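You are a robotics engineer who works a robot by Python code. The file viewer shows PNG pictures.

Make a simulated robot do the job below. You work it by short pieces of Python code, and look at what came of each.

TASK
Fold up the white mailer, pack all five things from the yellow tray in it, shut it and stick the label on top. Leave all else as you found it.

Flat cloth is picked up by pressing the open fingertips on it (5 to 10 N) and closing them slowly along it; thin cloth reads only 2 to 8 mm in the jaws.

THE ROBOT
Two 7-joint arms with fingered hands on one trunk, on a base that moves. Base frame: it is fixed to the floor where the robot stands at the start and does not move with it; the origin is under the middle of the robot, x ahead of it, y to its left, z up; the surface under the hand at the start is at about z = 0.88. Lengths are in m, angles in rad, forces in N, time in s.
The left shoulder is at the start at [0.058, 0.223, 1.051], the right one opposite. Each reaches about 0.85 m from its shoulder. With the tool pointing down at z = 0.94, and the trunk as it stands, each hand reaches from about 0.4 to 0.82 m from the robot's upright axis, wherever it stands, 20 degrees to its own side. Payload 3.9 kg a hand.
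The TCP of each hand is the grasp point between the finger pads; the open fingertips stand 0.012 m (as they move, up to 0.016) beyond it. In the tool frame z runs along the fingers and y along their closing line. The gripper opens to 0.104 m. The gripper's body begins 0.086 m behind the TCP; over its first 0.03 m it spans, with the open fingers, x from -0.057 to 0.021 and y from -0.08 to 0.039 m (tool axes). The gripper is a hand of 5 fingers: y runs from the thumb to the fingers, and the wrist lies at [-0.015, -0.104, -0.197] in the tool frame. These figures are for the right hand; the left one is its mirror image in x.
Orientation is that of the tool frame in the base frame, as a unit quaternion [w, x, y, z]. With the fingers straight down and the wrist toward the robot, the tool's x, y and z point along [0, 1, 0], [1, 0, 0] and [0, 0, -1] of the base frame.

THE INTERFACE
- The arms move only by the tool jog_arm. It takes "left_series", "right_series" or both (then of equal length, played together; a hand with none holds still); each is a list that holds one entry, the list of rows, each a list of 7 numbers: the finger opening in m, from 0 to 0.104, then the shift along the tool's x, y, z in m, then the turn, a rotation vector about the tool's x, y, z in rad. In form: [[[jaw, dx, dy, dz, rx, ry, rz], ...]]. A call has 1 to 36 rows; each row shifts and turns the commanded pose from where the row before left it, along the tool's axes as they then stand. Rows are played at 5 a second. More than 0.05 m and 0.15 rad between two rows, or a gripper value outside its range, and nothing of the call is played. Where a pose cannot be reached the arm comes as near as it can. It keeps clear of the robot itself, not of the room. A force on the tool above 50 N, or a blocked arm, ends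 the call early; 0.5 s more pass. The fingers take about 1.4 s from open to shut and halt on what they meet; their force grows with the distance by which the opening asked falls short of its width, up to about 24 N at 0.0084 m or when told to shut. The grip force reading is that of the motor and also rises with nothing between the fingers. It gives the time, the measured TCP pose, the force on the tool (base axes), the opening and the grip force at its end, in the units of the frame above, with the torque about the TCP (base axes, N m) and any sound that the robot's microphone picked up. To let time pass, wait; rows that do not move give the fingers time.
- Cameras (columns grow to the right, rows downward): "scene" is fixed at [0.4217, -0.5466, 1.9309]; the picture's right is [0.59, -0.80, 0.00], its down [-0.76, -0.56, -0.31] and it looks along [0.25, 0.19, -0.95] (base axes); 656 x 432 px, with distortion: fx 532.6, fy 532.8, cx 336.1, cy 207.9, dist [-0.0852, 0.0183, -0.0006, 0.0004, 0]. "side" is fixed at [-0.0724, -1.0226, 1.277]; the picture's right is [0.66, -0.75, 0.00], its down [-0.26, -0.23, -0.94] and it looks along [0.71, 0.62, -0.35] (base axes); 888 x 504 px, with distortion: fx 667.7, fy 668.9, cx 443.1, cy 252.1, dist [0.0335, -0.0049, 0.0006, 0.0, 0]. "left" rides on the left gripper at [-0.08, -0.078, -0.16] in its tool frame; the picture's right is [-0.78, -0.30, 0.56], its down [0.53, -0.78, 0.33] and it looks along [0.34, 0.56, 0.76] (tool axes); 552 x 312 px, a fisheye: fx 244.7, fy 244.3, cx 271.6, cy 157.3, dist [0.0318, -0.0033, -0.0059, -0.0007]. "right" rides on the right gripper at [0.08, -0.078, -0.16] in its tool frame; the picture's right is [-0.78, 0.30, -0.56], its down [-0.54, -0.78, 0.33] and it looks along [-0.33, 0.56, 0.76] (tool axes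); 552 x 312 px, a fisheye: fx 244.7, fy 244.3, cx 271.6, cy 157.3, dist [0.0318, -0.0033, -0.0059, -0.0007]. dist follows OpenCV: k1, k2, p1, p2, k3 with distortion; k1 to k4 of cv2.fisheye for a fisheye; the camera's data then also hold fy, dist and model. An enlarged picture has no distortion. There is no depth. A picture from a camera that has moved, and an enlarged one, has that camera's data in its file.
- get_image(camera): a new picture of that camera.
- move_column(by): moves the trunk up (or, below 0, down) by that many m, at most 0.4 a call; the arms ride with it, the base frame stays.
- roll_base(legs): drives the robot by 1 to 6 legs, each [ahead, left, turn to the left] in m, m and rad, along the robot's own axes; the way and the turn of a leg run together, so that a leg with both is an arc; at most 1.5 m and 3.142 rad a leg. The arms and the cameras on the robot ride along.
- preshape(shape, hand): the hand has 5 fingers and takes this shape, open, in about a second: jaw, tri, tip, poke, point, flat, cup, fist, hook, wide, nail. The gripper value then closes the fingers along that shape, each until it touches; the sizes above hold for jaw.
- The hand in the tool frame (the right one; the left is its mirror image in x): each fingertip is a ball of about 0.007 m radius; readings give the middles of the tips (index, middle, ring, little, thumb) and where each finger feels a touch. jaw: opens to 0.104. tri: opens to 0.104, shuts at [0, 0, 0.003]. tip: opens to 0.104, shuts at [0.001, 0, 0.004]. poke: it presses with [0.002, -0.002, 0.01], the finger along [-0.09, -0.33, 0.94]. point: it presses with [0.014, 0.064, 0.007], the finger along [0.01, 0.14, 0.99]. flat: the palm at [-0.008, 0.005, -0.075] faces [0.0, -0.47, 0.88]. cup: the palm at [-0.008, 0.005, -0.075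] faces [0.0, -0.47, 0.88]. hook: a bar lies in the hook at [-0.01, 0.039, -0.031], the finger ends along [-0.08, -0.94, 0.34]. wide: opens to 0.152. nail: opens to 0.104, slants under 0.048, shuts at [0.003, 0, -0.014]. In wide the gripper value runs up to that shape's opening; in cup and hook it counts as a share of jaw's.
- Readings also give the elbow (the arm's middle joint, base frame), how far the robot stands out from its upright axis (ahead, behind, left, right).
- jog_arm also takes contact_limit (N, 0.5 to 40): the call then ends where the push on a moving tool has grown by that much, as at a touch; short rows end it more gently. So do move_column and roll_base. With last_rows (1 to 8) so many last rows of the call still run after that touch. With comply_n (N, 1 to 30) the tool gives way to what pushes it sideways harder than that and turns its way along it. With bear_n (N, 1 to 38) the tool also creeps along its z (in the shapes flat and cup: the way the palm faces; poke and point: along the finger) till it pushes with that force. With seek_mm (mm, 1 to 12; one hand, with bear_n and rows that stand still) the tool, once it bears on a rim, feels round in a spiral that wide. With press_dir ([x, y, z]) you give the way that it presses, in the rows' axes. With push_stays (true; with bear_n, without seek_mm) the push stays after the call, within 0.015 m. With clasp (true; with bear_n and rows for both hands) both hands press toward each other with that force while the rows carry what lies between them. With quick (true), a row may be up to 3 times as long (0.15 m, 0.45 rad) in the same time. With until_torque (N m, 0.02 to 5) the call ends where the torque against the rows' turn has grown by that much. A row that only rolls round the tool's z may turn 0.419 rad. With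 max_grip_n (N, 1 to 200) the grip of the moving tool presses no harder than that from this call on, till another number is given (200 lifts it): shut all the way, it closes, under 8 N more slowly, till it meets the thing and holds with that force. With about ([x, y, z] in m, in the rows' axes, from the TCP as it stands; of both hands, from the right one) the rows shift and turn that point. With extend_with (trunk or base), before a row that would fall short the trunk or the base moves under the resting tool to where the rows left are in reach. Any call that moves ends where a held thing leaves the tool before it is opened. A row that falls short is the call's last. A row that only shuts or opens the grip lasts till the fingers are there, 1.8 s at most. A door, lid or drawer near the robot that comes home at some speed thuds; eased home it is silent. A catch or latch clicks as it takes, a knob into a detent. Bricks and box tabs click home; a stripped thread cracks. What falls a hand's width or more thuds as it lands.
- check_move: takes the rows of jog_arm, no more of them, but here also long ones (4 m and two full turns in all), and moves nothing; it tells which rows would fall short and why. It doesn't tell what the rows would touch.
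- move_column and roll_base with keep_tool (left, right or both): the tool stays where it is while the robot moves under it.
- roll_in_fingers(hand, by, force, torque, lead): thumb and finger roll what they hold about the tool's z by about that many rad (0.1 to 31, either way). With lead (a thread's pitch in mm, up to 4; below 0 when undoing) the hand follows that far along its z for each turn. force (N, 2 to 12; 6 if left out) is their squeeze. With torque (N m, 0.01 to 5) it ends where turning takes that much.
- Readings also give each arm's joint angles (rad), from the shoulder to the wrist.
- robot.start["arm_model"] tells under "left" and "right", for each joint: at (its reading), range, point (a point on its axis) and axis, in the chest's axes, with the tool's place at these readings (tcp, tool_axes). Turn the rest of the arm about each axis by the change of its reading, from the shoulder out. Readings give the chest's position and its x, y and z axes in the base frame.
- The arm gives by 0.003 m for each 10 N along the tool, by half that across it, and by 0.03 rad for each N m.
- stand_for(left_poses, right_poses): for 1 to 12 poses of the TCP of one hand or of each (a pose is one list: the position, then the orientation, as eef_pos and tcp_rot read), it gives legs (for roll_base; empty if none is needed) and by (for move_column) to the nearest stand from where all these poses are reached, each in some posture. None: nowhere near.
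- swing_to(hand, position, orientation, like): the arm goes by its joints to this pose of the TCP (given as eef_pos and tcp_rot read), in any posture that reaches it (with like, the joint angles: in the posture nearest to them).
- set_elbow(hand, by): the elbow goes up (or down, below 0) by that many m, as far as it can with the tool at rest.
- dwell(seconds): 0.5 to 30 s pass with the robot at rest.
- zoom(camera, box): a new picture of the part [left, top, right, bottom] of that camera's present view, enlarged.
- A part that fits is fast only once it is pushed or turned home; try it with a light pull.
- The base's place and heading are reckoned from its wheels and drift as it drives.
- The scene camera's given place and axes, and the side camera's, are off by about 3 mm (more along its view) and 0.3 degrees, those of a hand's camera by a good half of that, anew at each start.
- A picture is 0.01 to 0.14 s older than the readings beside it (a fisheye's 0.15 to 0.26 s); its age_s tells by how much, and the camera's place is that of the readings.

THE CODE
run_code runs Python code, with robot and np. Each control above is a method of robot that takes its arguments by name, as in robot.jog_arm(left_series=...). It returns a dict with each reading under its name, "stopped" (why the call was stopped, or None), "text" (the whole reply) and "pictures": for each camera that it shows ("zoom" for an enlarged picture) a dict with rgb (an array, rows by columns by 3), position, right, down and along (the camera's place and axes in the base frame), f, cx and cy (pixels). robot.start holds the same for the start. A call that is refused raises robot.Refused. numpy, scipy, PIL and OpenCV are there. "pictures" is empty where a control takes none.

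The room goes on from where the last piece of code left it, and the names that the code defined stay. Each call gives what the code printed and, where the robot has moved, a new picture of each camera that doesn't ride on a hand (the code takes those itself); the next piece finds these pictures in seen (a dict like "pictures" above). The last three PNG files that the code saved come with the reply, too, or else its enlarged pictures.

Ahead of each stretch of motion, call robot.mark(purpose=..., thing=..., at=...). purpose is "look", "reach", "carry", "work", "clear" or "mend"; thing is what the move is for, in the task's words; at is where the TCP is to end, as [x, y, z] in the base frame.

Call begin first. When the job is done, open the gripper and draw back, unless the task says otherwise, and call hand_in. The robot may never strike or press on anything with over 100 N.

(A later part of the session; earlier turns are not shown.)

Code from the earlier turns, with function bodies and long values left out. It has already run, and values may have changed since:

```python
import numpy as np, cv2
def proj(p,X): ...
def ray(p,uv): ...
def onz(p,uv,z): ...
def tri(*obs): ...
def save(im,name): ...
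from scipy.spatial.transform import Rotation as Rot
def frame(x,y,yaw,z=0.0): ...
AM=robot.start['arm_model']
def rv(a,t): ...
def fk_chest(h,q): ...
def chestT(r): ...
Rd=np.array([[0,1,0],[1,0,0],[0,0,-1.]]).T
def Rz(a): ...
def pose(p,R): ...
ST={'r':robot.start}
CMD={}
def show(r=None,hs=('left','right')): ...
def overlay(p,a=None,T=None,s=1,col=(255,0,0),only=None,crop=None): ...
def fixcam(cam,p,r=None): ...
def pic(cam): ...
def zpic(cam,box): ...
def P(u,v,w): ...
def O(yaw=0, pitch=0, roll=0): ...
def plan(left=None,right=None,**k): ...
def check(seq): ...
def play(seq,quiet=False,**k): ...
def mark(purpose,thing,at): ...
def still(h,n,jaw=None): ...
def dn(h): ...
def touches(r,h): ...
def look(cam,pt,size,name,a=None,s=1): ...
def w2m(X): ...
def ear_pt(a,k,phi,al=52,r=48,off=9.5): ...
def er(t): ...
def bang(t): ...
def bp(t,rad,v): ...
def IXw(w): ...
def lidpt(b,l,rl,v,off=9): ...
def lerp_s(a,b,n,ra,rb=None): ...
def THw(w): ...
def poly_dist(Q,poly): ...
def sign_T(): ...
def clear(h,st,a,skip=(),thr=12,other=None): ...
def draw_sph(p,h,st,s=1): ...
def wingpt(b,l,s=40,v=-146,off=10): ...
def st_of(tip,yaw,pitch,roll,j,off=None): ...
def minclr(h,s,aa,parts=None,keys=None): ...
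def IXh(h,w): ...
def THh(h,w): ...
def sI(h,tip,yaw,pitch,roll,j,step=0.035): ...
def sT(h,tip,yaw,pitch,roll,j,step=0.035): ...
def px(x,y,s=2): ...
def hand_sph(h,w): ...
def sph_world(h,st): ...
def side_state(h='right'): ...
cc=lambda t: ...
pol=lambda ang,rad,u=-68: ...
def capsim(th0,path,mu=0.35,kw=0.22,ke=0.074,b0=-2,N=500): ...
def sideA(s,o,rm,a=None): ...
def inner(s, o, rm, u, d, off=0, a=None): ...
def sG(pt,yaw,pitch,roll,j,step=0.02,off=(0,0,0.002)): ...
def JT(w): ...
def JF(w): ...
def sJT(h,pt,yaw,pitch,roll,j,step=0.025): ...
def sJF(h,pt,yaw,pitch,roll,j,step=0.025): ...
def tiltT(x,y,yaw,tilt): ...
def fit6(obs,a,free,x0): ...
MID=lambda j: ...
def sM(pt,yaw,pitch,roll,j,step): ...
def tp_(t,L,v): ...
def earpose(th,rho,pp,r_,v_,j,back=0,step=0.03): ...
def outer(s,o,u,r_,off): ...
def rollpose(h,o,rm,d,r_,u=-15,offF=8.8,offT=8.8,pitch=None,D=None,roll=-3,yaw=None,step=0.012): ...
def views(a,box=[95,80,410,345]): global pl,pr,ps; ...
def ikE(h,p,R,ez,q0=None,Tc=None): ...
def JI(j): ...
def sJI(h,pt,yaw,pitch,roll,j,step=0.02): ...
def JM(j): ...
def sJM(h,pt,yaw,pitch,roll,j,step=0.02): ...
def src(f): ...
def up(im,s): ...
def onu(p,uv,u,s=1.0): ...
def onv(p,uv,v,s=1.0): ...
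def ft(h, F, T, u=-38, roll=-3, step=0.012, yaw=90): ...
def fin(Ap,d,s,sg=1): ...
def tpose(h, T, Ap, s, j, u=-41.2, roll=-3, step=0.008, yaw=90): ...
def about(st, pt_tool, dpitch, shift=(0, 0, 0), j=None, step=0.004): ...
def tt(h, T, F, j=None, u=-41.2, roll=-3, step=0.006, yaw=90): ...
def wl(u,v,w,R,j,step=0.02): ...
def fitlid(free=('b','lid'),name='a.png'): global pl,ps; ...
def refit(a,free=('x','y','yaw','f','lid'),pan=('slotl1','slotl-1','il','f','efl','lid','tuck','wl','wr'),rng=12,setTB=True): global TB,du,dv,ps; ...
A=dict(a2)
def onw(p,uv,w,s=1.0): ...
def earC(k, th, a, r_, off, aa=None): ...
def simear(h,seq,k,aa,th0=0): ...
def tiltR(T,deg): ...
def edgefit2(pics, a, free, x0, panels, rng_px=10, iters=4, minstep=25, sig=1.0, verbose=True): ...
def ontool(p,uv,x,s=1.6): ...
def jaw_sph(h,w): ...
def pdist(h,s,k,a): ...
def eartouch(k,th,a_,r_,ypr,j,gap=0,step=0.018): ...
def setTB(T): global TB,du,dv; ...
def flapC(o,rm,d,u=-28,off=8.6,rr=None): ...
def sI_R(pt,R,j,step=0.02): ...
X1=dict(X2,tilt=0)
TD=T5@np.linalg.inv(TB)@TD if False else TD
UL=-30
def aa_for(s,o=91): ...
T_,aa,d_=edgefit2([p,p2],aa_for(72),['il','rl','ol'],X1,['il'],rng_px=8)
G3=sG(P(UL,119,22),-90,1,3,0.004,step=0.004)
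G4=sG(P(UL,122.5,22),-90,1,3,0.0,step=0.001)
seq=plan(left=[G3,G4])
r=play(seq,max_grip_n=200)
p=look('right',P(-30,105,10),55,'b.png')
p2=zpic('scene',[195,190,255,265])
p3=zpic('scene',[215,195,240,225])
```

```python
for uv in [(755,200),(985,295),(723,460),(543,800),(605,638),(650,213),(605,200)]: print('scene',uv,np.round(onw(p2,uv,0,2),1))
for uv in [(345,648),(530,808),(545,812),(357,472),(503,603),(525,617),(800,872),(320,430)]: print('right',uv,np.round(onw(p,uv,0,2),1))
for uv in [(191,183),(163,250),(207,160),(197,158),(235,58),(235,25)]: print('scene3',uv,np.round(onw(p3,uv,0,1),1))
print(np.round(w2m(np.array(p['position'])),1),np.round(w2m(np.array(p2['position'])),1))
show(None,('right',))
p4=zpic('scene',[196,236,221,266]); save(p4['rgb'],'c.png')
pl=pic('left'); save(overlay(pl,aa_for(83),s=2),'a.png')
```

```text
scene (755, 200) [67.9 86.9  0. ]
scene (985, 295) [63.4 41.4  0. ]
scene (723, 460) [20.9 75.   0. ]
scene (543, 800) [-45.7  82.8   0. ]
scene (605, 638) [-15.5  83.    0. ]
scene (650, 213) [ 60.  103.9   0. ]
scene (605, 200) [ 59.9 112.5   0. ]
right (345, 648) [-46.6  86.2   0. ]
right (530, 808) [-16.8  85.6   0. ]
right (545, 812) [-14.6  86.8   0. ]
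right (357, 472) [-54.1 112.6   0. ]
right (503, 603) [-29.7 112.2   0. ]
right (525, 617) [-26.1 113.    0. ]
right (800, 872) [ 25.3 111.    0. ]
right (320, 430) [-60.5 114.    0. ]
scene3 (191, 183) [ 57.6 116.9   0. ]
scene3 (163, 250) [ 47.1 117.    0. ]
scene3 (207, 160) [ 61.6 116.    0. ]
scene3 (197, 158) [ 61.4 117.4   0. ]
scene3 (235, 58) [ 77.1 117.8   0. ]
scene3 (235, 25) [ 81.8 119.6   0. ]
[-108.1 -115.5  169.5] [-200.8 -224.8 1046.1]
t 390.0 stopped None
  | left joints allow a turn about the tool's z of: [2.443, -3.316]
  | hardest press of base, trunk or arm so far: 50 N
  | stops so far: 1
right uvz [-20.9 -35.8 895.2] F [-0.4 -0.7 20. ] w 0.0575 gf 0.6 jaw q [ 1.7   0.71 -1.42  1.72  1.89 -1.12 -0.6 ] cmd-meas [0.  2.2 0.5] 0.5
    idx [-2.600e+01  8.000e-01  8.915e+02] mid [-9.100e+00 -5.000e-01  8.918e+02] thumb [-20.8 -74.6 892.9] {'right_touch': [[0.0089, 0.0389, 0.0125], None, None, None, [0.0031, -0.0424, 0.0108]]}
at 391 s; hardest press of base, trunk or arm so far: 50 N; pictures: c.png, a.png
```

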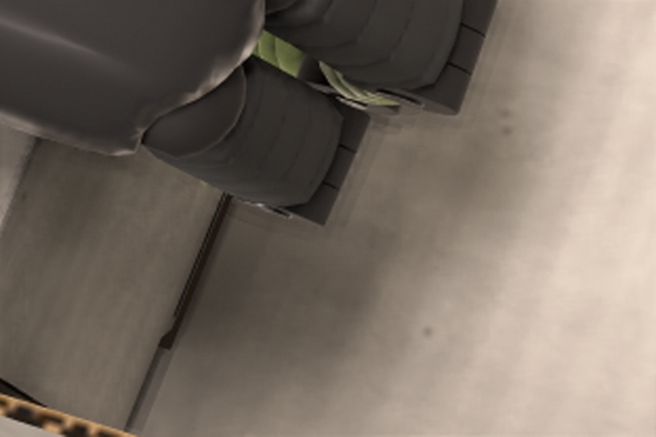

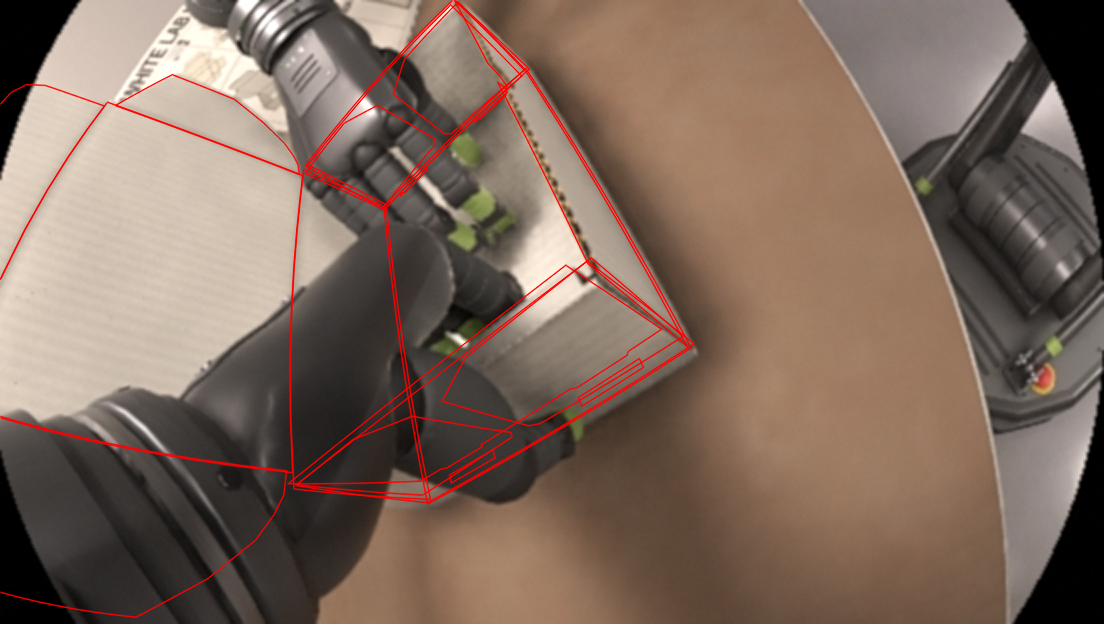

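```python
r=robot.dwell(seconds=0.5); ST['r']=r; show(r,('left',)); print(touches(r,'left'))
p=look('right',P(-30,112,10),45,'b.png')
p3=zpic('scene',[215,195,240,225]); save(p3['rgb'],'c.png')
```

```text
t 391.2 stopped None
  | hardest press of base, trunk or arm so far: 50 N
  | stops so far: 1
left uvz [-27.  123.9 905.3] F [0.  5.4 1.6] w 0.0108 gf 24.0 jaw q [ 1.28  0.59 -0.77  1.76  1.6  -1.56 -0.57] cmd-meas [-3.1 -1.4  0.7] 0.2
    idx [-33.3 115.2 902.1] mid [-15.5 113.8 903.5] thumb [-26.2 133.2 904.1] {'left_touch': [[-0.0064, 0.0055, 0.0024], [0.0112, 0.0046, 0.0031], [0.0272, 0.0052, -0.0012], [0.0426, 0.0052, -0.0123], [0.0011, -0.0043, 0.002]]}
{'idx': [-33.3, 118.4, 20.6], 'mid': [-15.7, 119.3, 20.9], 'ring': [0.0, 118.8, 26.1], 'lit': [14.8, 119.0, 38.0], 'th': [-25.8, 128.2, 21.3]}
at 391 s; hardest press of base, trunk or arm so far: 50 N; pictures: scene, side, b.png, c.png
```

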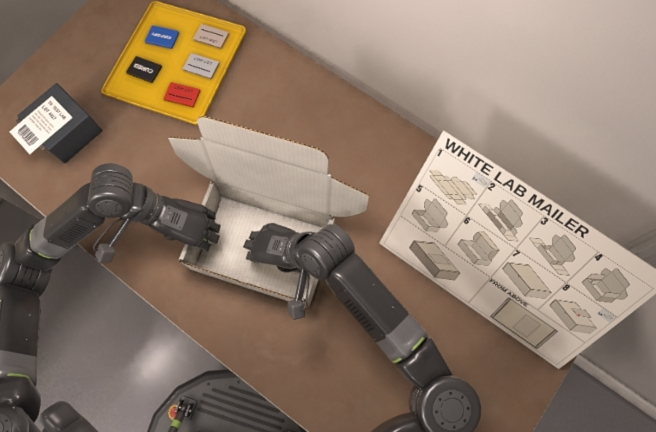

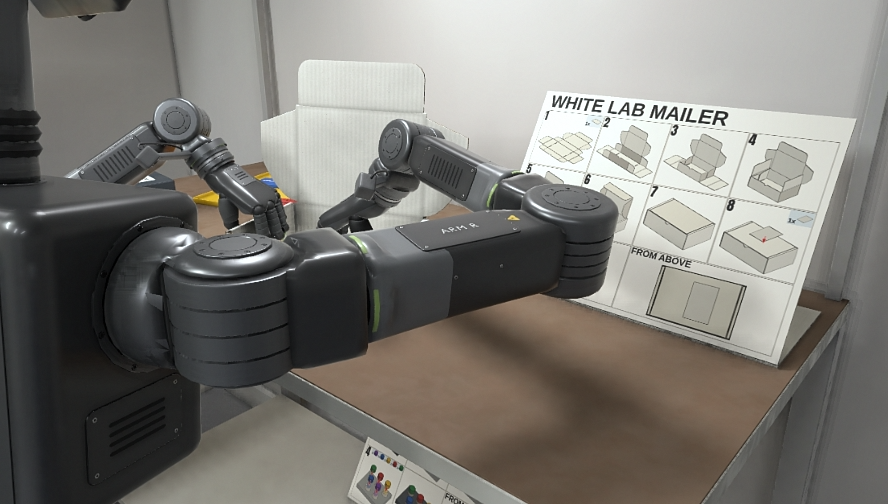

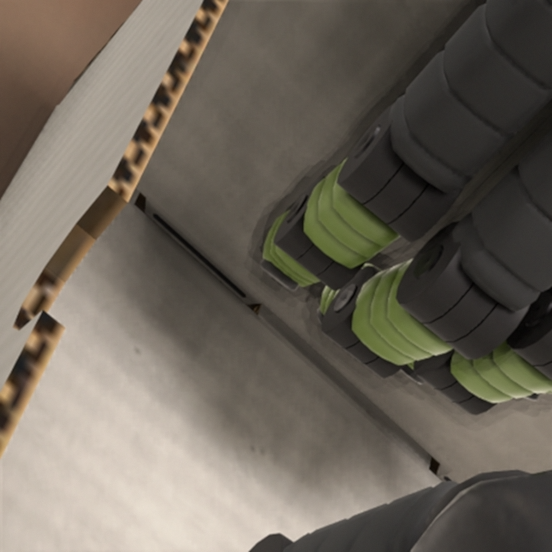

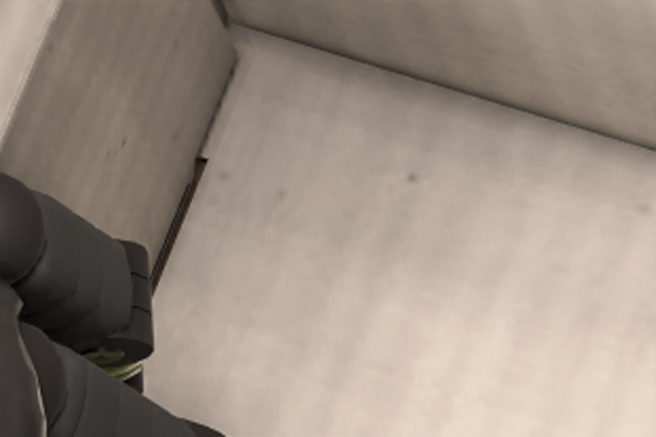

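```python
G5=sG(P(-29,124,22),-90,8,-13,0.0,step=0.002)
seq=plan(left=[G5],astep=0.05)
c=check(seq); print(clear('left',G5[:2]+[0.011],aa_for(90),other=CMD['right']))
if 'every row' in c['text']:
    mark('work','left side wall of the white mailer',G5[0])
    r=play(seq,max_grip_n=13); print(touches(r,'left'),r['left_elbow'],r['left_contact_torque'] if 'left_contact_torque' in r else [k for k in r if 'torq' in k])
    r=play(still('left',7),bear_n=35,press_dir=dn('left')); print(touches(r,'left'))
    p=look('right',P(-30,112,10),45,'b.png')
    p3=zpic('scene',[170,170,270,280]); save(p3['rgb'],'c.png')
```

```text
7 rows; every row is in reach
left fingertips at the last pose, as now bent (base frame): [[0.473, -0.183, 0.907], [0.489, -0.179, 0.902], [0.505, -0.175, 0.903], [0.522, -0.168, 0.91], [0.474, -0.164, 0.903]]
[('palm', 'ebl', 9), ('palm', 'ol', 7), ('palm', 'il', 1), ('thumb', 'efl', 5), ('thumb', 'ol', 2), ('thumb', 'il', 5), ('fing', 'efl', 3), ('fing', 'ebl', 3), ('fing', 'ol', 6), ('fing', 'il', 3)]
t 393.0 stopped None
  | left joints allow a turn about the tool's z of: [1.92, -4.014]
  | hardest press of base, trunk or arm so far: 50 N
  | stops so far: 1
left uvz [-26.3 125.1 906.7] F [-0.8  3.   2.9] w 0.0105 gf 12.4 jaw q [ 1.27  0.53 -0.73  1.52  1.8  -1.65 -0.61] cmd-meas [-2.2 -0.8 -0.8] 0.6
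    idx [-33.1 114.1 906.9] mid [-15.8 114.4 903.2] thumb [-25.6 134.5 903.2] {'left_touch': [[-0.0049, 0.0046, 0.0017], [0.0115, 0.0052, 0.0028], [0.0265, 0.0052, -0.0025], [0.0425, 0.0056, -0.0131], [0.0012, -0.0042, 0.003]]}
{'idx': [-31.5, 120.4, 24.7], 'mid': [-15.7, 119.2, 20.3], 'ring': [0.1, 119.4, 22.2], 'lit': [18.0, 120.0, 29.1], 'th': [-25.8, 128.8, 21.0]} [0.2307, 0.0428, 0.939] ['left_wrist_torque', 'right_wrist_torque']
t 394.7 stopped None
  | left joints allow a turn about the tool's z of: [2.094, -4.014]
  | heard: click, click
  | hardest press of base, trunk or arm so far: 50 N
  | stops so far: 1
left uvz [-25.2 124.6 894.1] F [ 0.4  4.2 31.3] w 0.0126 gf 13.0 jaw q [ 1.24  0.53 -0.73  1.52  1.78 -1.62 -0.65] cmd-meas [0. 0. 0.] 0.0
    idx [-30.8 114.7 893.2] mid [-14.4 113.4 891.7] thumb [-26.1 134.4 890.1] {'left_touch': [[-0.0065, 0.0051, 0.0007], [0.0123, 0.0061, 0.0044], [0.0311, 0.0084, 0.0055], [0.0488, 0.0146, -0.0734], [-0.0013, -0.0046, 0.002]]}
{'idx': [-31.8, 119.7, 13.4], 'mid': [-14.1, 117.4, 6.5], 'ring': [4.1, 114.2, 2.3], 'lit': [36.4, 118.8, 76.5], 'th': [-26.8, 128.9, 9.7]}
at 395 s; hardest press of base, trunk or arm so far: 50 N; pictures: scene, side, b.png, c.png
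```

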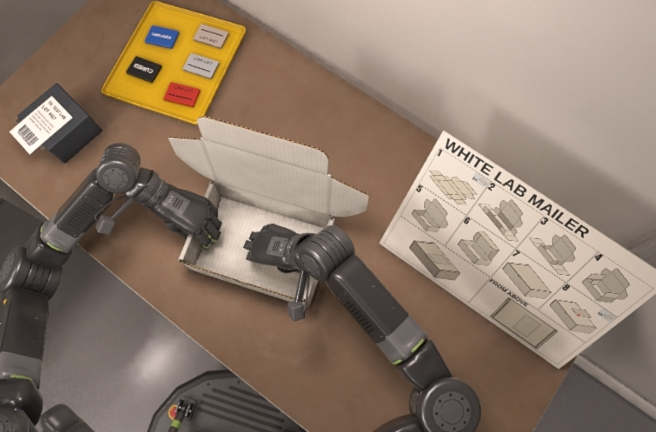

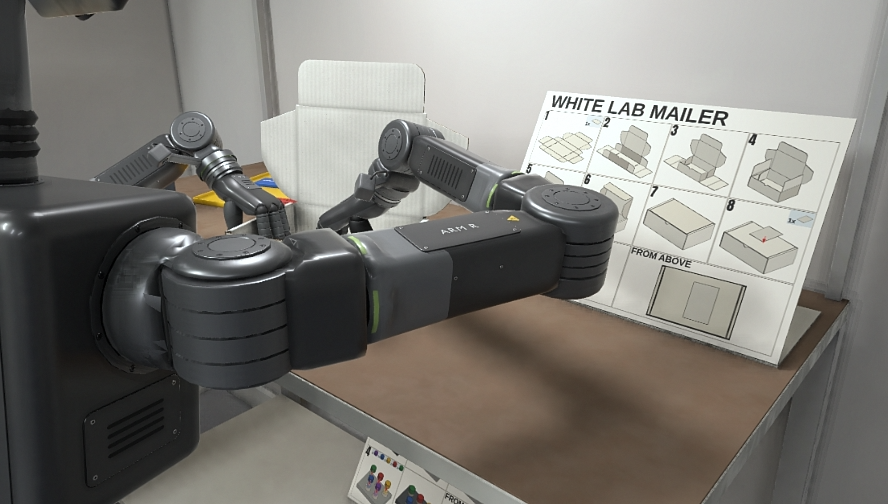

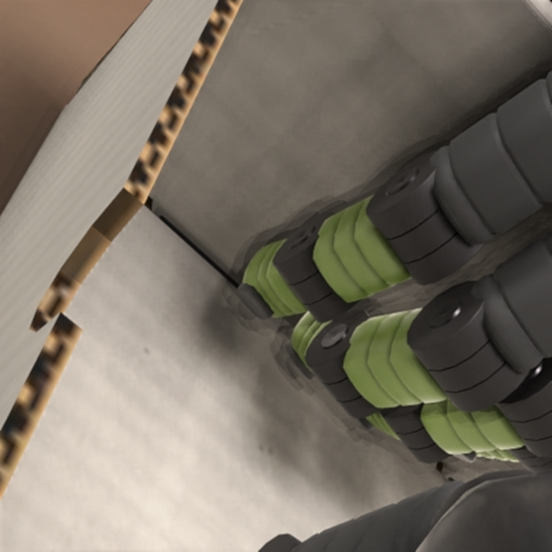

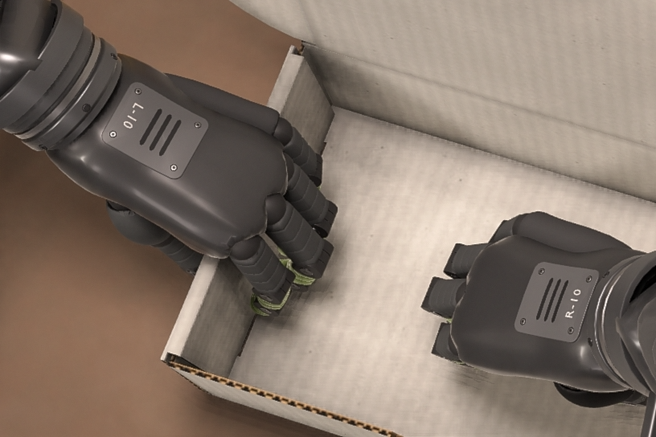

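```python
A.update(ol=90,rl=90,il=90,efl=90,ebl=90)
pt=zpic('scene',[95,0,255,128]); save(cv2.resize(pt['rgb'],None,fx=2,fy=2,interpolation=cv2.INTER_CUBIC),'a.png')
plb=zpic('scene',[0,75,120,170]); save(cv2.resize(plb['rgb'],None,fx=2,fy=2,interpolation=cv2.INTER_CUBIC),'b.png')
psg=zpic('side',[500,85,860,370]); save(cv2.resize(psg['rgb'],None,fx=1.6,fy=1.6,interpolation=cv2.INTER_CUBIC),'c.png')
print(TD, pt['rgb'].shape)
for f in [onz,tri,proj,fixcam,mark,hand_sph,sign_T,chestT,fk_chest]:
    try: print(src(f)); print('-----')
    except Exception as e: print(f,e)
print(robot.start['arm_model']['left']['range'],robot.start['arm_model']['right']['range'])
print(ST['r']['text'])
```

```text
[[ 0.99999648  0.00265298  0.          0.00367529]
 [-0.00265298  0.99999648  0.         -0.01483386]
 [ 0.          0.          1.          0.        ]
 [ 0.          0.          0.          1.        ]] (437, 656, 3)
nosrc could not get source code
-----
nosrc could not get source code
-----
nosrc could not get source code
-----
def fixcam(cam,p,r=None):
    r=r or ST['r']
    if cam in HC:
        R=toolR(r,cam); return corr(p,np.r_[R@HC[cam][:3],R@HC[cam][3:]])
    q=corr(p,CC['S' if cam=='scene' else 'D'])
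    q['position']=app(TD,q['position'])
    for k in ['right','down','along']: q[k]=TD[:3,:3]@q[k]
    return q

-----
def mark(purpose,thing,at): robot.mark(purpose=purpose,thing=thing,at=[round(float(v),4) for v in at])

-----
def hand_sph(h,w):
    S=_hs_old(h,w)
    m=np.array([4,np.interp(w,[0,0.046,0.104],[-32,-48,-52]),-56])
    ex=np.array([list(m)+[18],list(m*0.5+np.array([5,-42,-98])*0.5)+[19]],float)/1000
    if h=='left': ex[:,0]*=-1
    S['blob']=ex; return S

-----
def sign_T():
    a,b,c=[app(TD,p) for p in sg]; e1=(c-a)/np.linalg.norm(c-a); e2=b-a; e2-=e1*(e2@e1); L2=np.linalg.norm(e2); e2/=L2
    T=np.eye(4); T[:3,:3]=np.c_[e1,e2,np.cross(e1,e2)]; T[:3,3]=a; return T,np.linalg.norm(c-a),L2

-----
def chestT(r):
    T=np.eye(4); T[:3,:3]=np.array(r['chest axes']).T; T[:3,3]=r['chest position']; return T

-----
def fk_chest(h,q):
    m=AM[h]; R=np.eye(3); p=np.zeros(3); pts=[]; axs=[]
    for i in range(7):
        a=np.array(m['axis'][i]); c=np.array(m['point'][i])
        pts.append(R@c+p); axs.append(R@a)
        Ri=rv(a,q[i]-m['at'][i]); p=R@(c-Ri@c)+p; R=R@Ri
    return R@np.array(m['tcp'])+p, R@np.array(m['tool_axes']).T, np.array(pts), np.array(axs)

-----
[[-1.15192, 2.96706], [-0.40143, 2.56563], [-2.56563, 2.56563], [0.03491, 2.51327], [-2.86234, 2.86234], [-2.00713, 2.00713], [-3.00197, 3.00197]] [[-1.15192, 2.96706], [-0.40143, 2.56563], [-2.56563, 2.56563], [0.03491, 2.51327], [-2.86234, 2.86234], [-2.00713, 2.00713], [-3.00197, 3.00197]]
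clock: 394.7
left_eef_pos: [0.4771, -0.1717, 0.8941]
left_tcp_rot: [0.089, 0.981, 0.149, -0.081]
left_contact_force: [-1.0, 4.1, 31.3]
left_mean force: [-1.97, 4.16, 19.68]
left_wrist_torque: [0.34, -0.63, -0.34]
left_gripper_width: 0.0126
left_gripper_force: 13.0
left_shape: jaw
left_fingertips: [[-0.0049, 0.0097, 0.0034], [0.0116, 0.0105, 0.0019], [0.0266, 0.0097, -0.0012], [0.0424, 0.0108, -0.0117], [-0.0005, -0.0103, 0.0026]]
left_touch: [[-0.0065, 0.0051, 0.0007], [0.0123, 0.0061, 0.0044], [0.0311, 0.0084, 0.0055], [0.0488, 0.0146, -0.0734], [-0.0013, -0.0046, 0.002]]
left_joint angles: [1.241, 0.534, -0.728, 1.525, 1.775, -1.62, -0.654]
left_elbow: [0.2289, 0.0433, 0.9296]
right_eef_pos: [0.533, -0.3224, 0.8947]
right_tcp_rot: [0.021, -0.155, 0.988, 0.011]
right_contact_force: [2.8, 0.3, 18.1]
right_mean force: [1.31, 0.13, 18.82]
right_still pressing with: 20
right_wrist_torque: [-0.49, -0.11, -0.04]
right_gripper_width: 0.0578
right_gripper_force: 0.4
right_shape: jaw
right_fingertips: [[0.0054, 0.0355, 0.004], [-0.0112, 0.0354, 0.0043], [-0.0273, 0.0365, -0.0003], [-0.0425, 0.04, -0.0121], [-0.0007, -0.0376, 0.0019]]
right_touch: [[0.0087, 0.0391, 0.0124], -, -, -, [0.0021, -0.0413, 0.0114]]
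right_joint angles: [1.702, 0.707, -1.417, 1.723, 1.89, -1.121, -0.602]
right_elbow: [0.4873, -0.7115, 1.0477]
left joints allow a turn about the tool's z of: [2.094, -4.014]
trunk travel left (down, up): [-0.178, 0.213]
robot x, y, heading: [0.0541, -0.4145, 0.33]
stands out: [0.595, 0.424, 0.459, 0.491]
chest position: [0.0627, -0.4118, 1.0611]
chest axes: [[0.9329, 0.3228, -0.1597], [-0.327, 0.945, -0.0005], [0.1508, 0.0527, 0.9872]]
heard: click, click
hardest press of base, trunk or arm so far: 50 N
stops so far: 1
at 395 s; hardest press of base, trunk or arm so far: 50 N; pictures: a.png, b.png, c.png
```

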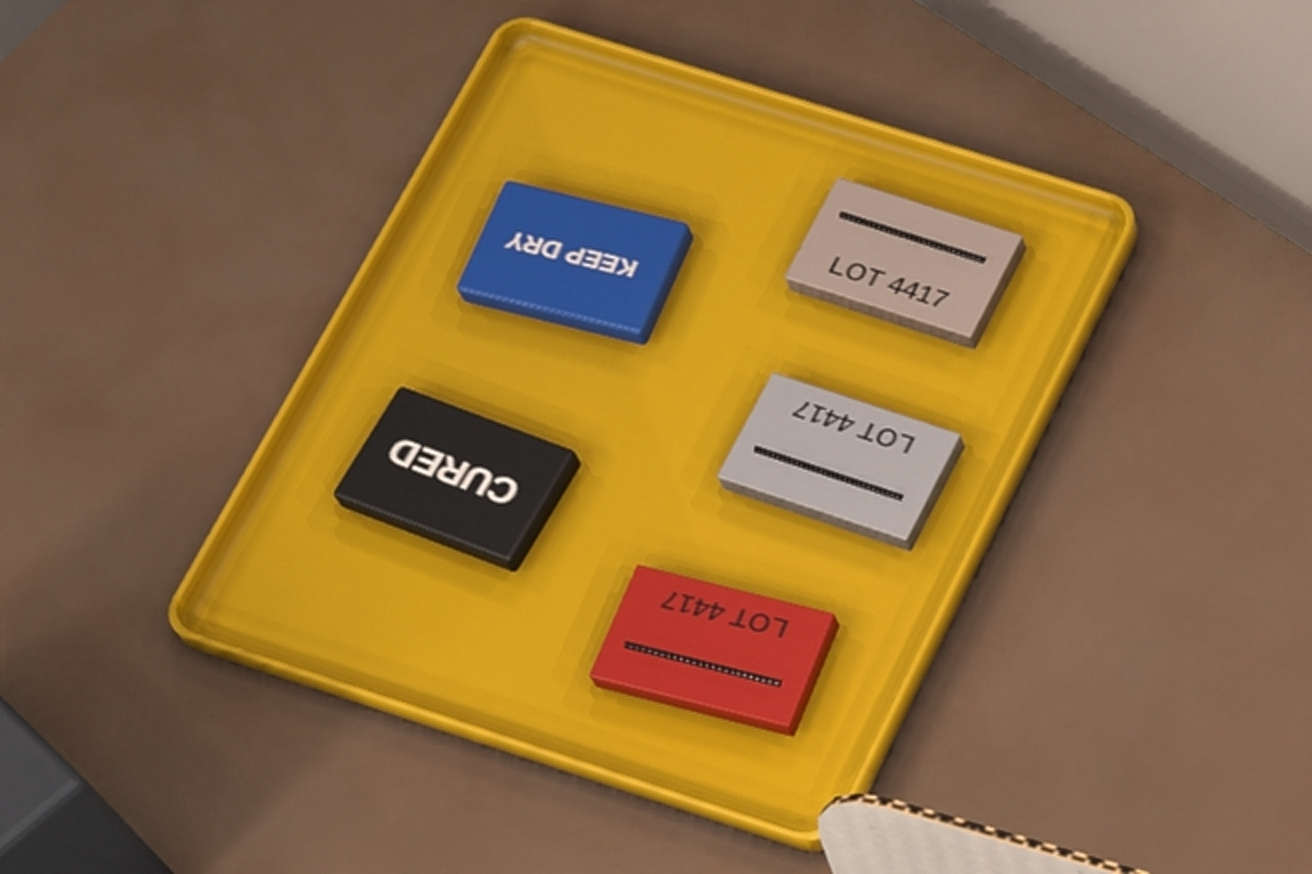

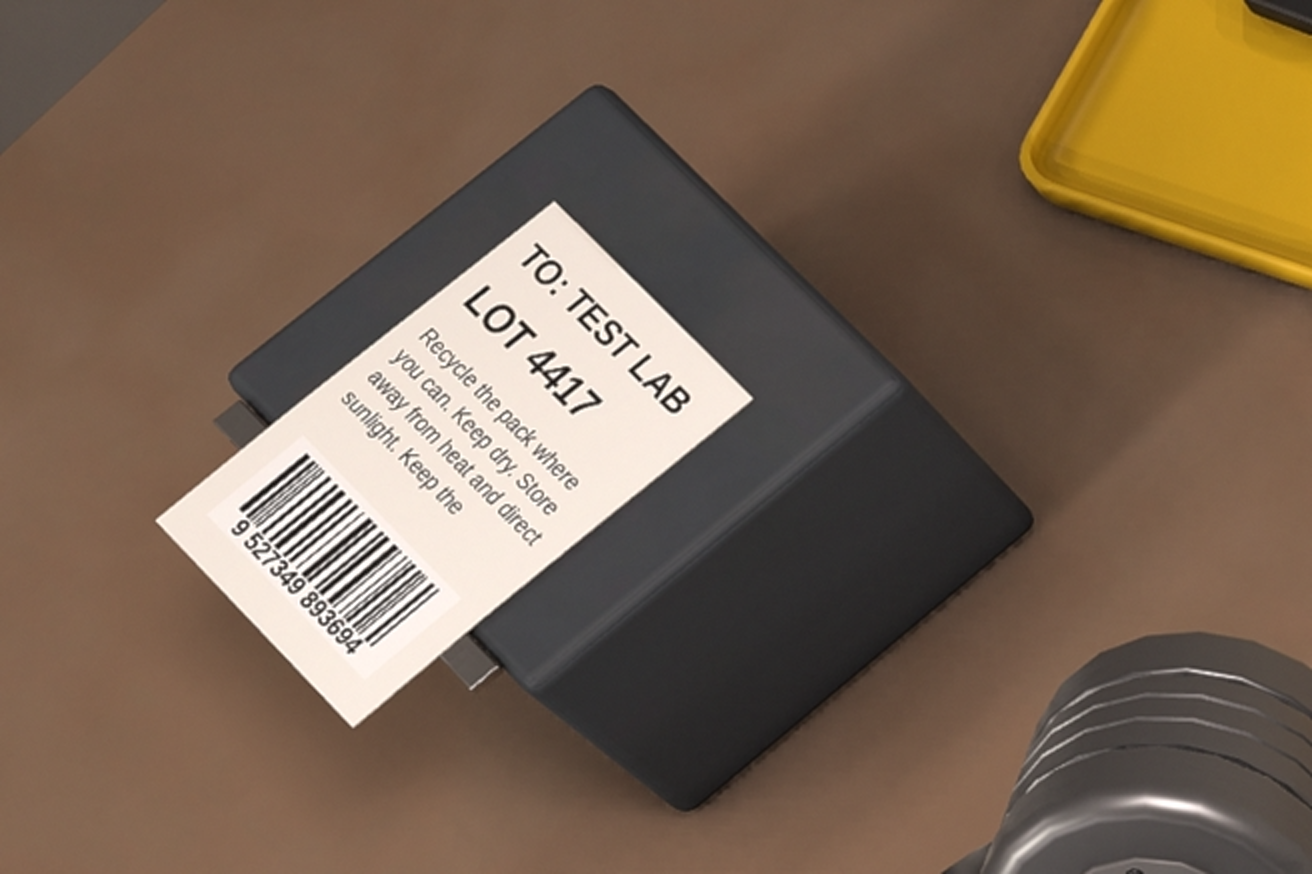

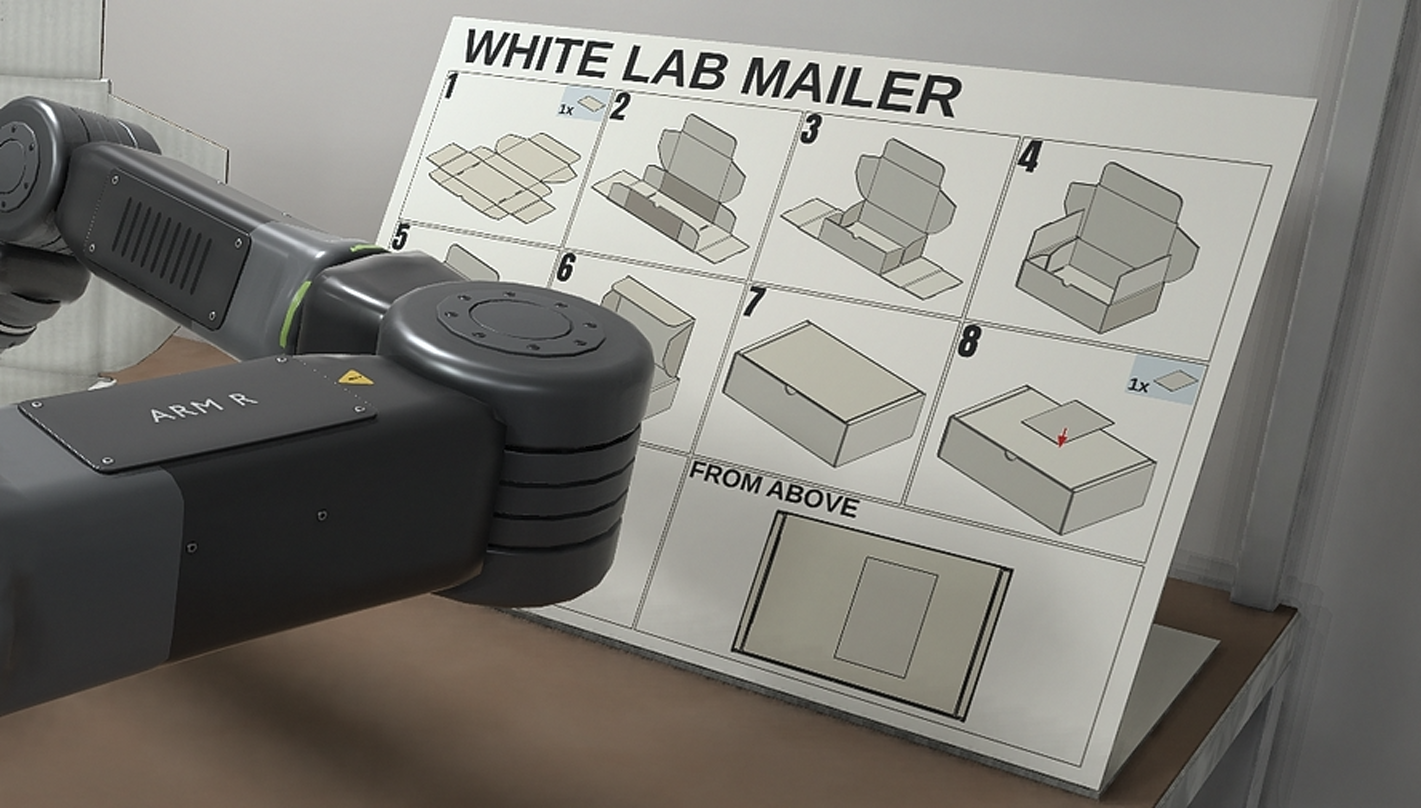

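```python
BC={'red':[(638,565),(834,612),(790,719),(591,671),(794,735)],'black':[(402,387),(574,451),(510,556),(335,490),(515,571)],'grey':[(771,373),(960,433),(908,534),(719,474),(912,549)],'blue':[(505,181),(690,222),(640,330),(458,288),(646,344)],'beige':[(839,178),(1022,235),(971,334),(787,277),(976,348)]}
def hit(p,uv,z,s=1):
    uv=(np.array(uv,float)+.5)/s-.5; d=np.array(ray(p,uv)).reshape(-1); o=np.array(p['position']); return o+d*(z-o[2])/d[2]
BL={}
for k,c in BC.items():
    b=hit(pt,c[4],0.883,2); hs=np.linspace(0.883,0.91,100); e=[np.linalg.norm(hit(pt,c[2],h,2)[:2]-b[:2]) for h in hs]; h=hs[np.argmin(e)]
    X=np.array([hit(pt,uv,0.895,2) for uv in c[:4]]); L=(X[0]-X[1]+X[3]-X[2])/2; W=(X[0]-X[3]+X[1]-X[2])/2
    yaw=(np.degrees(np.arctan2(L[1],L[0]))-90+np.degrees(np.arctan2(W[1],W[0])))/2
    BL[k]=np.r_[X.mean(0)[:2],yaw]
    print(k,np.round(X.mean(0),4),'L,W',round(np.linalg.norm(L)*1000,1),round(np.linalg.norm(W)*1000,1),'yaw',round(yaw,1),'h',round((h-0.883)*1000,1),round(min(e)*1000,1),'box',np.round(w2m(X.mean(0))))
TR=np.array([hit(pt,uv,0.893,2) for uv in [(510,12),(1142,205),(828,858),(162,630)]]); print(np.round(TR,3))
# label
for z in (0.94,0.95,0.96,0.97,0.98):
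    print(z,np.round(hit(plb,(540,690),z,2)[:2],4),np.round(hit(plb,(903,388),z,2)[:2],4),'foot',np.round(hit(plb,(686,812),0.88,2)[:2],4),np.round(hit(plb,(1034,522),0.88,2)[:2],4))
def pose(p,R): q=Rot.from_matrix(R).as_quat(); return [float(v) for v in p]+[float(q[3]),float(q[0]),float(q[1]),float(q[2])]
def OW(yaw,pitch=0,roll=0): return Rz(yaw)@Rd@rv([1,0,0],-np.radians(pitch))@rv([0,1,0],np.radians(roll))
ps_=[pose([b[0],b[1],0.895],OW(b[2])) for b in BL.values()]+[pose(P(-3,v,13),O(0)) for v in (-40,40)]+[pose([0.87,0.14,0.97],OW(18)),pose(P(-3,-40,110),O(0))]
print(robot.stand_for(left_poses=ps_)['text'])
```

```text
Traceback (most recent call last):
  File "code208", line 6, in <module>
    b=hit(pt,c[4],0.883,2); hs=np.linspace(0.883,0.91,100); e=[np.linalg.norm(hit(pt,c[2],h,2)[:2]-b[:2]) for h in hs]; h=hs[np.argmin(e)]
  File "code208", line 3, in hit
    uv=(np.array(uv,float)+.5)/s-.5; d=np.array(ray(p,uv)).reshape(-1); o=np.array(p['position']); return o+d*(z-o[2])/d[2]
                                                                                                          ~^~~~~~~~~~~~~~~~
ValueError: operands could not be broadcast together with shapes (3,) (6,)
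at 395 s; hardest press of base, trunk or arm so far: 50 N; pictures: none, as the robot has not moved
```

```python
def hit(p,uv,z,s=1):
    uv=(np.array(uv,float)+.5)/s-.5; return np.array(onz(p,uv,z)).reshape(-1)
BL={}
for k,c in BC.items():
    b=hit(pt,c[4],0.883,2); hs=np.linspace(0.883,0.91,100); e=[np.linalg.norm(hit(pt,c[2],h,2)[:2]-b[:2]) for h in hs]; h=hs[np.argmin(e)]
    X=np.array([hit(pt,uv,0.895,2) for uv in c[:4]]); L=(X[0]-X[1]+X[3]-X[2])/2; W=(X[0]-X[3]+X[1]-X[2])/2
    yaw=(np.degrees(np.arctan2(L[1],L[0]))-90+np.degrees(np.arctan2(W[1],W[0])))/2
    BL[k]=np.r_[X.mean(0)[:2],yaw]
    print(k,np.round(X.mean(0),4),'L,W',round(np.linalg.norm(L)*1000,1),round(np.linalg.norm(W)*1000,1),'yaw',round(yaw,1),'h',round((h-0.883)*1000,1),round(min(e)*1000,1),'box',np.round(w2m(X.mean(0))))
TR=np.array([hit(pt,uv,0.893,2) for uv in [(510,12),(1142,205),(828,858),(162,630)]]); print(np.round(TR,3))
for z in (0.94,0.95,0.96,0.97,0.98):
    print(z,np.round(hit(plb,(540,690),z,2)[:2],4),np.round(hit(plb,(903,388),z,2)[:2],4),'foot',np.round(hit(plb,(686,812),0.88,2)[:2],4),np.round(hit(plb,(1034,522),0.88,2)[:2],4))
def pose(p,R): q=Rot.from_matrix(R).as_quat(); return [float(v) for v in p]+[float(q[3]),float(q[0]),float(q[1]),float(q[2])]
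def OW(yaw,pitch=0,roll=0): return Rz(yaw)@Rd@rv([1,0,0],-np.radians(pitch))@rv([0,1,0],np.radians(roll))
ps_=[pose([b[0],b[1],0.895],OW(b[2])) for b in BL.values()]+[pose(P(-3,v,13),O(0)) for v in (-40,40)]+[pose([0.87,0.14,0.97],OW(18)),pose(P(-3,-40,110),O(0))]
print(robot.stand_for(left_poses=ps_)['text'])
```

```text
red [0.7123 0.0845 0.895 ] L,W 70.9 42.4 yaw 20.9 h 9.8 1.3 box [280. 291.  13.]
black [0.71   0.2007 0.895 ] L,W 67.9 45.0 yaw 13.4 h 8.5 1.2 box [316. 401.  13.]
grey [0.7933 0.0985 0.895 ] L,W 71.3 42.8 yaw 16.4 h 9.0 0.7 box [361. 278.  13.]
blue [0.7992 0.2273 0.895 ] L,W 68.7 46.4 yaw 21.2 h 7.9 0.3 box [409. 398.  13.]
beige [0.8679 0.1329 0.895 ] L,W 70.5 43.8 yaw 16.4 h 8.2 0.0 box [443. 286.  13.]
[[0.864 0.318 0.893]
 [0.935 0.08  0.893]
 [0.674 0.001 0.893]
 [0.606 0.24  0.893]]
0.94 [0.4358 0.1961] [0.5417 0.184 ] foot [0.4347 0.1894] [0.5414 0.1762]
0.95 [0.4357 0.1884] [0.5405 0.1764] foot [0.4347 0.1894] [0.5414 0.1762]
0.96 [0.4356 0.1808] [0.5393 0.1689] foot [0.4347 0.1894] [0.5414 0.1762]
0.97 [0.4355 0.1731] [0.5381 0.1614] foot [0.4347 0.1894] [0.5414 0.1762]
0.98 [0.4354 0.1655] [0.5369 0.1539] foot [0.4347 0.1894] [0.5414 0.1762]
legs: [[0.15, 0.225, 0.0], [0.0, 0.0, -1.047]]
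by: 0.0
at 395 s; hardest press of base, trunk or arm so far: 50 N; pictures: scene, side
```

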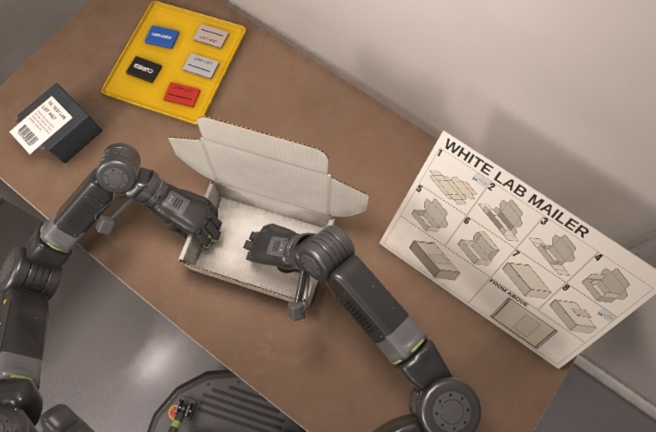

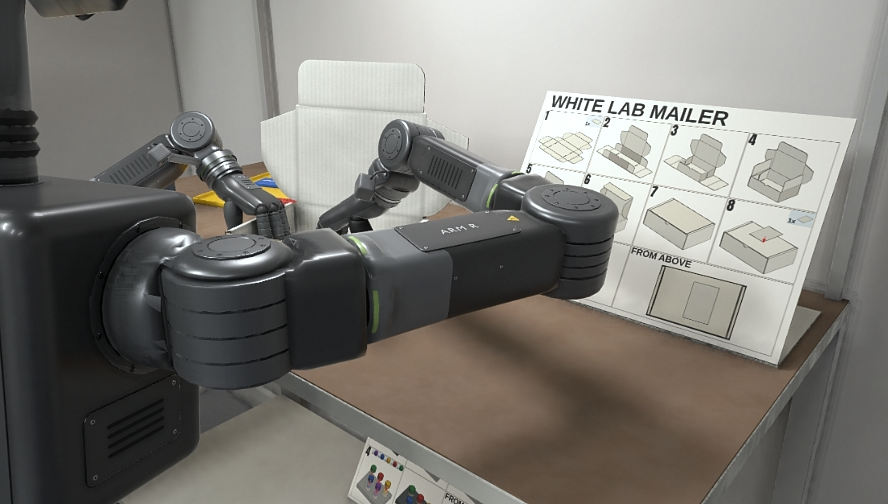

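```python
def baseT(r=None):
    x,y,h=(r or ST['r'])['robot x, y, heading']; return frame(x,y,h)
TBc=np.linalg.inv(baseT())@chestT(ST['r'])
def chestAt(x,y,hd): return frame(x,y,np.radians(hd))@TBc
def lim(h,q):
    rg=np.array(AM[h]['range']); return np.round(np.minimum(q-rg[:,0],rg[:,1]-q).min(),2),int(np.minimum(q-rg[:,0],rg[:,1]-q).argmin())
for st_ in [(0.07,-0.09,-25),(0.07,-0.14,-25),(0.07,-0.12,-15)]:
    Tc=chestAt(*st_); print(st_); q0=np.array([1.3,0.9,-1.3,1.6,1.6,-1.0,0.8])
    for n,(p_,R_) in dict(red=([*BL['red'][:2],0.895],OW(21)),beige=([*BL['beige'][:2],0.895],OW(16)),blue=([*BL['blue'][:2],0.895],OW(21)),beigeup=([*BL['beige'][:2],0.98],OW(16)),mid=(P(0,260,130),O(0)),boxup=(P(-3,-40,120),O(0)),box=(P(-3,-40,13),O(0)),boxl=(P(-3,40,13),O(0))).items():
        q,err,el=ikE('left',np.array(p_),R_,1.12,q0=q0,Tc=Tc); print('  ',n,np.round(q,2),round(err,4),np.round(el,2),lim('left',q))
```

```text
(0.07, -0.09, -25)
   red [ 2.3   1.19 -2.16  1.88  1.1  -1.4   1.51] 0.0 [0.44 0.31 1.12] (np.float64(0.41), 2)
   beige [ 2.11  0.95 -2.13  1.1   1.36 -1.03  0.96] 0.0 [0.49 0.25 1.12] (np.float64(0.44), 2)
   blue [ 2.46  1.25 -2.42  1.43  1.25 -1.08  1.04] 0.0 [0.42 0.33 1.12] (np.float64(0.15), 2)
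   beigeup [ 2.07  0.95 -1.76  1.02  1.23 -1.29  0.8 ] 0.0 [0.49 0.24 1.12] (np.float64(0.72), 5)
   mid [ 1.96  0.75 -1.1   2.42  1.69 -2.33  2.31] 0.0 [0.52 0.18 1.12] (np.float64(-0.33), 5)
   boxup [ 1.92  0.02 -1.35  1.35  1.07 -2.11  1.87] 0.0 [ 0.49 -0.05  1.12] (np.float64(-0.1), 5)
   box [ 1.94  0.05 -1.72  1.45  1.24 -1.81  2.1 ] 0.0 [ 0.5  -0.04  1.12] (np.float64(0.2), 5)
   boxl [ 1.94  0.26 -1.69  1.82  1.26 -1.89  2.24] 0.0 [0.52 0.02 1.12] (np.float64(0.12), 5)
(0.07, -0.14, -25)
   red [-0.61  1.86  0.74  1.88  1.11 -1.32  1.41] 0.0 [0.41 0.29 1.12] (np.float64(0.55), 0)
   beige [ 2.16  1.02 -2.19  1.07  1.41 -0.98  0.85] 0.0 [0.48 0.22 1.12] (np.float64(0.37), 2)
   blue [ 2.6   1.29 -2.58  1.36  1.31 -1.01  0.91] 0.0 [0.41 0.3  1.12] (np.float64(-0.02), 2)
   beigeup [ 2.11  1.01 -1.81  0.98  1.28 -1.25  0.7 ] 0.0 [0.48 0.21 1.12] (np.float64(0.76), 2)
   mid [ 2.02  0.97 -1.1   2.51  1.73 -2.27  2.18] 0.0 [0.49 0.2  1.12] (np.float64(-0.27), 5)
   boxup [ 1.92  0.18 -1.35  1.56  1.14 -2.14  1.94] 0.0 [ 0.51 -0.05  1.12] (np.float64(-0.13), 5)
   box [ 1.94  0.21 -1.71  1.66  1.24 -1.84  2.15] 0.0 [ 0.52 -0.05  1.12] (np.float64(0.17), 5)
   boxl [ 1.95  0.41 -1.69  1.99  1.26 -1.9   2.27] 0.0 [0.53 0.02 1.12] (np.float64(0.1), 5)
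(0.07, -0.12, -15)
   red [ 2.12  0.99 -1.97  1.73  1.12 -1.33  1.43] 0.0 [0.42 0.29 1.12] (np.float64(0.59), 2)
   beige [ 2.02  0.66 -2.13  0.83  1.55 -0.95  0.79] 0.0 [0.47 0.2  1.12] (np.float64(0.43), 2)
   blue [ 2.15  1.02 -2.13  1.23  1.33 -1.02  0.93] 0.0 [0.41 0.3  1.12] (np.float64(0.44), 2)
   beigeup [ 1.98  0.65 -1.67  0.72  1.29 -1.22  0.64] 0.0 [0.48 0.19 1.12] (np.float64(0.69), 3)
   mid [ 1.95  0.7  -1.13  2.37  1.55 -2.25  2.1 ] 0.0 [0.47 0.21 1.12] (np.float64(-0.24), 5)
   boxup [ 1.92 -0.11 -1.34  1.3   1.04 -2.05  1.79] 0.0 [ 0.47 -0.05  1.12] (np.float64(-0.04), 5)
   box [ 1.94 -0.08 -1.71  1.4   1.23 -1.76  2.01] 0.0 [ 0.47 -0.04  1.12] (np.float64(0.25), 5)
   boxl [ 1.94  0.14 -1.67  1.77  1.23 -1.84  2.15] 0.0 [0.49 0.03 1.12] (np.float64(0.17), 5)
at 395 s; hardest press of base, trunk or arm so far: 50 N; pictures: none, as the robot has not moved
```

```python
def carry_wps(b,v=-40):
    return [([b[0],b[1],0.895],OW(b[2])),([b[0]-0.02,b[1]-0.005,0.95],OW(b[2]-5)),(P(130,285,105),O(-40,5)),(P(25,215,120),O(-70,8)),(P(-15,70,115),O(-90,3)),(P(-15,v,90),O(-90)),(P(-15,v,13),O(-90))]
def evalstand(st_,ez=1.08,verbose=False,names=('red','beige','blue')):
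    Tc=chestAt(*st_); worst=9
    for n in names:
        q0=np.array([2.0,0.9,-1.9,1.6,1.2,-1.2,1.2])
        for i,(p_,R_) in enumerate(carry_wps(BL[n])):
            if n!='red' and i>1: break
            q,err,el=ikE('left',np.array(p_),R_,ez,q0=q0,Tc=Tc); q0=q; m=lim('left',q); worst=min(worst,m[0]-err*100)
            if verbose: print('  ',n,i,np.round(q,2),round(err,4),np.round(el,2),m)
    return worst
for x in (0.04,0.07):
  for y in (-0.08,-0.14,-0.2,-0.26):
    print(x,y,[round(evalstand((x,y,hd)),2) for hd in (-35,-25,-15,-5)])
evalstand((0.07,-0.17,-20),verbose=True)
for p_,R_ in carry_wps(BL['red']): print(minclr('left',[np.array(p_),R_,0.044],A))
```

```text
0.04 -0.08 [np.float64(-0.43), np.float64(0.18), np.float64(0.31), np.float64(-2.22)]
0.04 -0.14 [np.float64(0.07), np.float64(-0.86), np.float64(0.27), np.float64(-2.26)]
0.04 -0.2 [np.float64(0.11), np.float64(0.18), np.float64(-0.65), np.float64(-2.78)]
0.04 -0.26 [np.float64(0.2), np.float64(-5.33), np.float64(-1.76), np.float64(-3.73)]
0.07 -0.08 [np.float64(-5.7), np.float64(0.09), np.float64(0.21), np.float64(0.26)]
0.07 -0.14 [np.float64(-0.02), np.float64(-0.19), np.float64(0.17), np.float64(0.23)]
0.07 -0.2 [np.float64(0.03), np.float64(-2.15), np.float64(-0.19), np.float64(-1.0)]
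0.07 -0.26 [np.float64(-3.03), np.float64(0.15), np.float64(0.23), np.float64(-1.99)]
   red 0 [ 2.    1.28 -1.78  1.81  1.04 -1.4   1.27] 0.0 [0.4  0.28 1.08] (np.float64(0.61), 5)
   red 1 [ 1.99  1.31 -1.57  1.86  1.11 -1.52  1.13] 0.0 [0.39 0.29 1.08] (np.float64(0.49), 5)
   red 2 [-2.47  1.51  3.07  2.26  1.43 -1.29  0.7 ] 0.0 [0.31 0.33 1.08] (np.float64(-1.32), 0)
   red 3 [-4.06  1.47  4.76  2.4   1.67 -1.18  0.47] 0.0 [0.34 0.31 1.08] (np.float64(-2.91), 0)
   red 4 [-4.47  0.88  5.09  2.11  1.59 -1.27  0.39] 0.0 [0.48 0.18 1.08] (np.float64(-3.32), 0)
   red 5 [-4.48  0.54  4.99  1.78  1.46 -1.26  0.38] 0.0 [0.52 0.07 1.08] (np.float64(-3.33), 0)
   red 6 [-4.46  0.58  4.72  1.84  1.4  -1.01  0.44] 0.0 [0.51 0.08 1.08] (np.float64(-3.31), 0)
   beige 0 [ 1.87  0.95 -1.7   0.93  1.24 -1.09  0.7 ] 0.0 [0.47 0.2  1.08] (np.float64(0.87), 2)
   beige 1 [ 1.85  1.   -1.45  1.03  1.16 -1.25  0.59] 0.0 [0.46 0.21 1.08] (np.float64(0.75), 5)
   blue 0 [ 1.99  1.26 -1.81  1.23  1.21 -1.11  0.77] 0.0 [0.4  0.28 1.08] (np.float64(0.75), 2)
   blue 1 [ 1.99  1.31 -1.61  1.3   1.2  -1.27  0.63] 0.0 [0.39 0.29 1.08] (np.float64(0.74), 5)
{}
{'wl': 52}
{}
{'wl': 17}
{'efl': 38, 'ebl': 47, 'ol': 34, 'il': 30, 'lid': 58}
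{'lid': 55, 'f': 55, 'b': 57, 'efr': 44, 'ebr': 45, 'or': 40, 'ir': 34}
{'lid': 48, 'f': 49, 'b': 47, 'efr': 27, 'ebr': 29, 'or': 31, 'ir': 24, 'base': 2}
at 395 s; hardest press of base, trunk or arm so far: 50 N; pictures: none, as the robot has not moved
```

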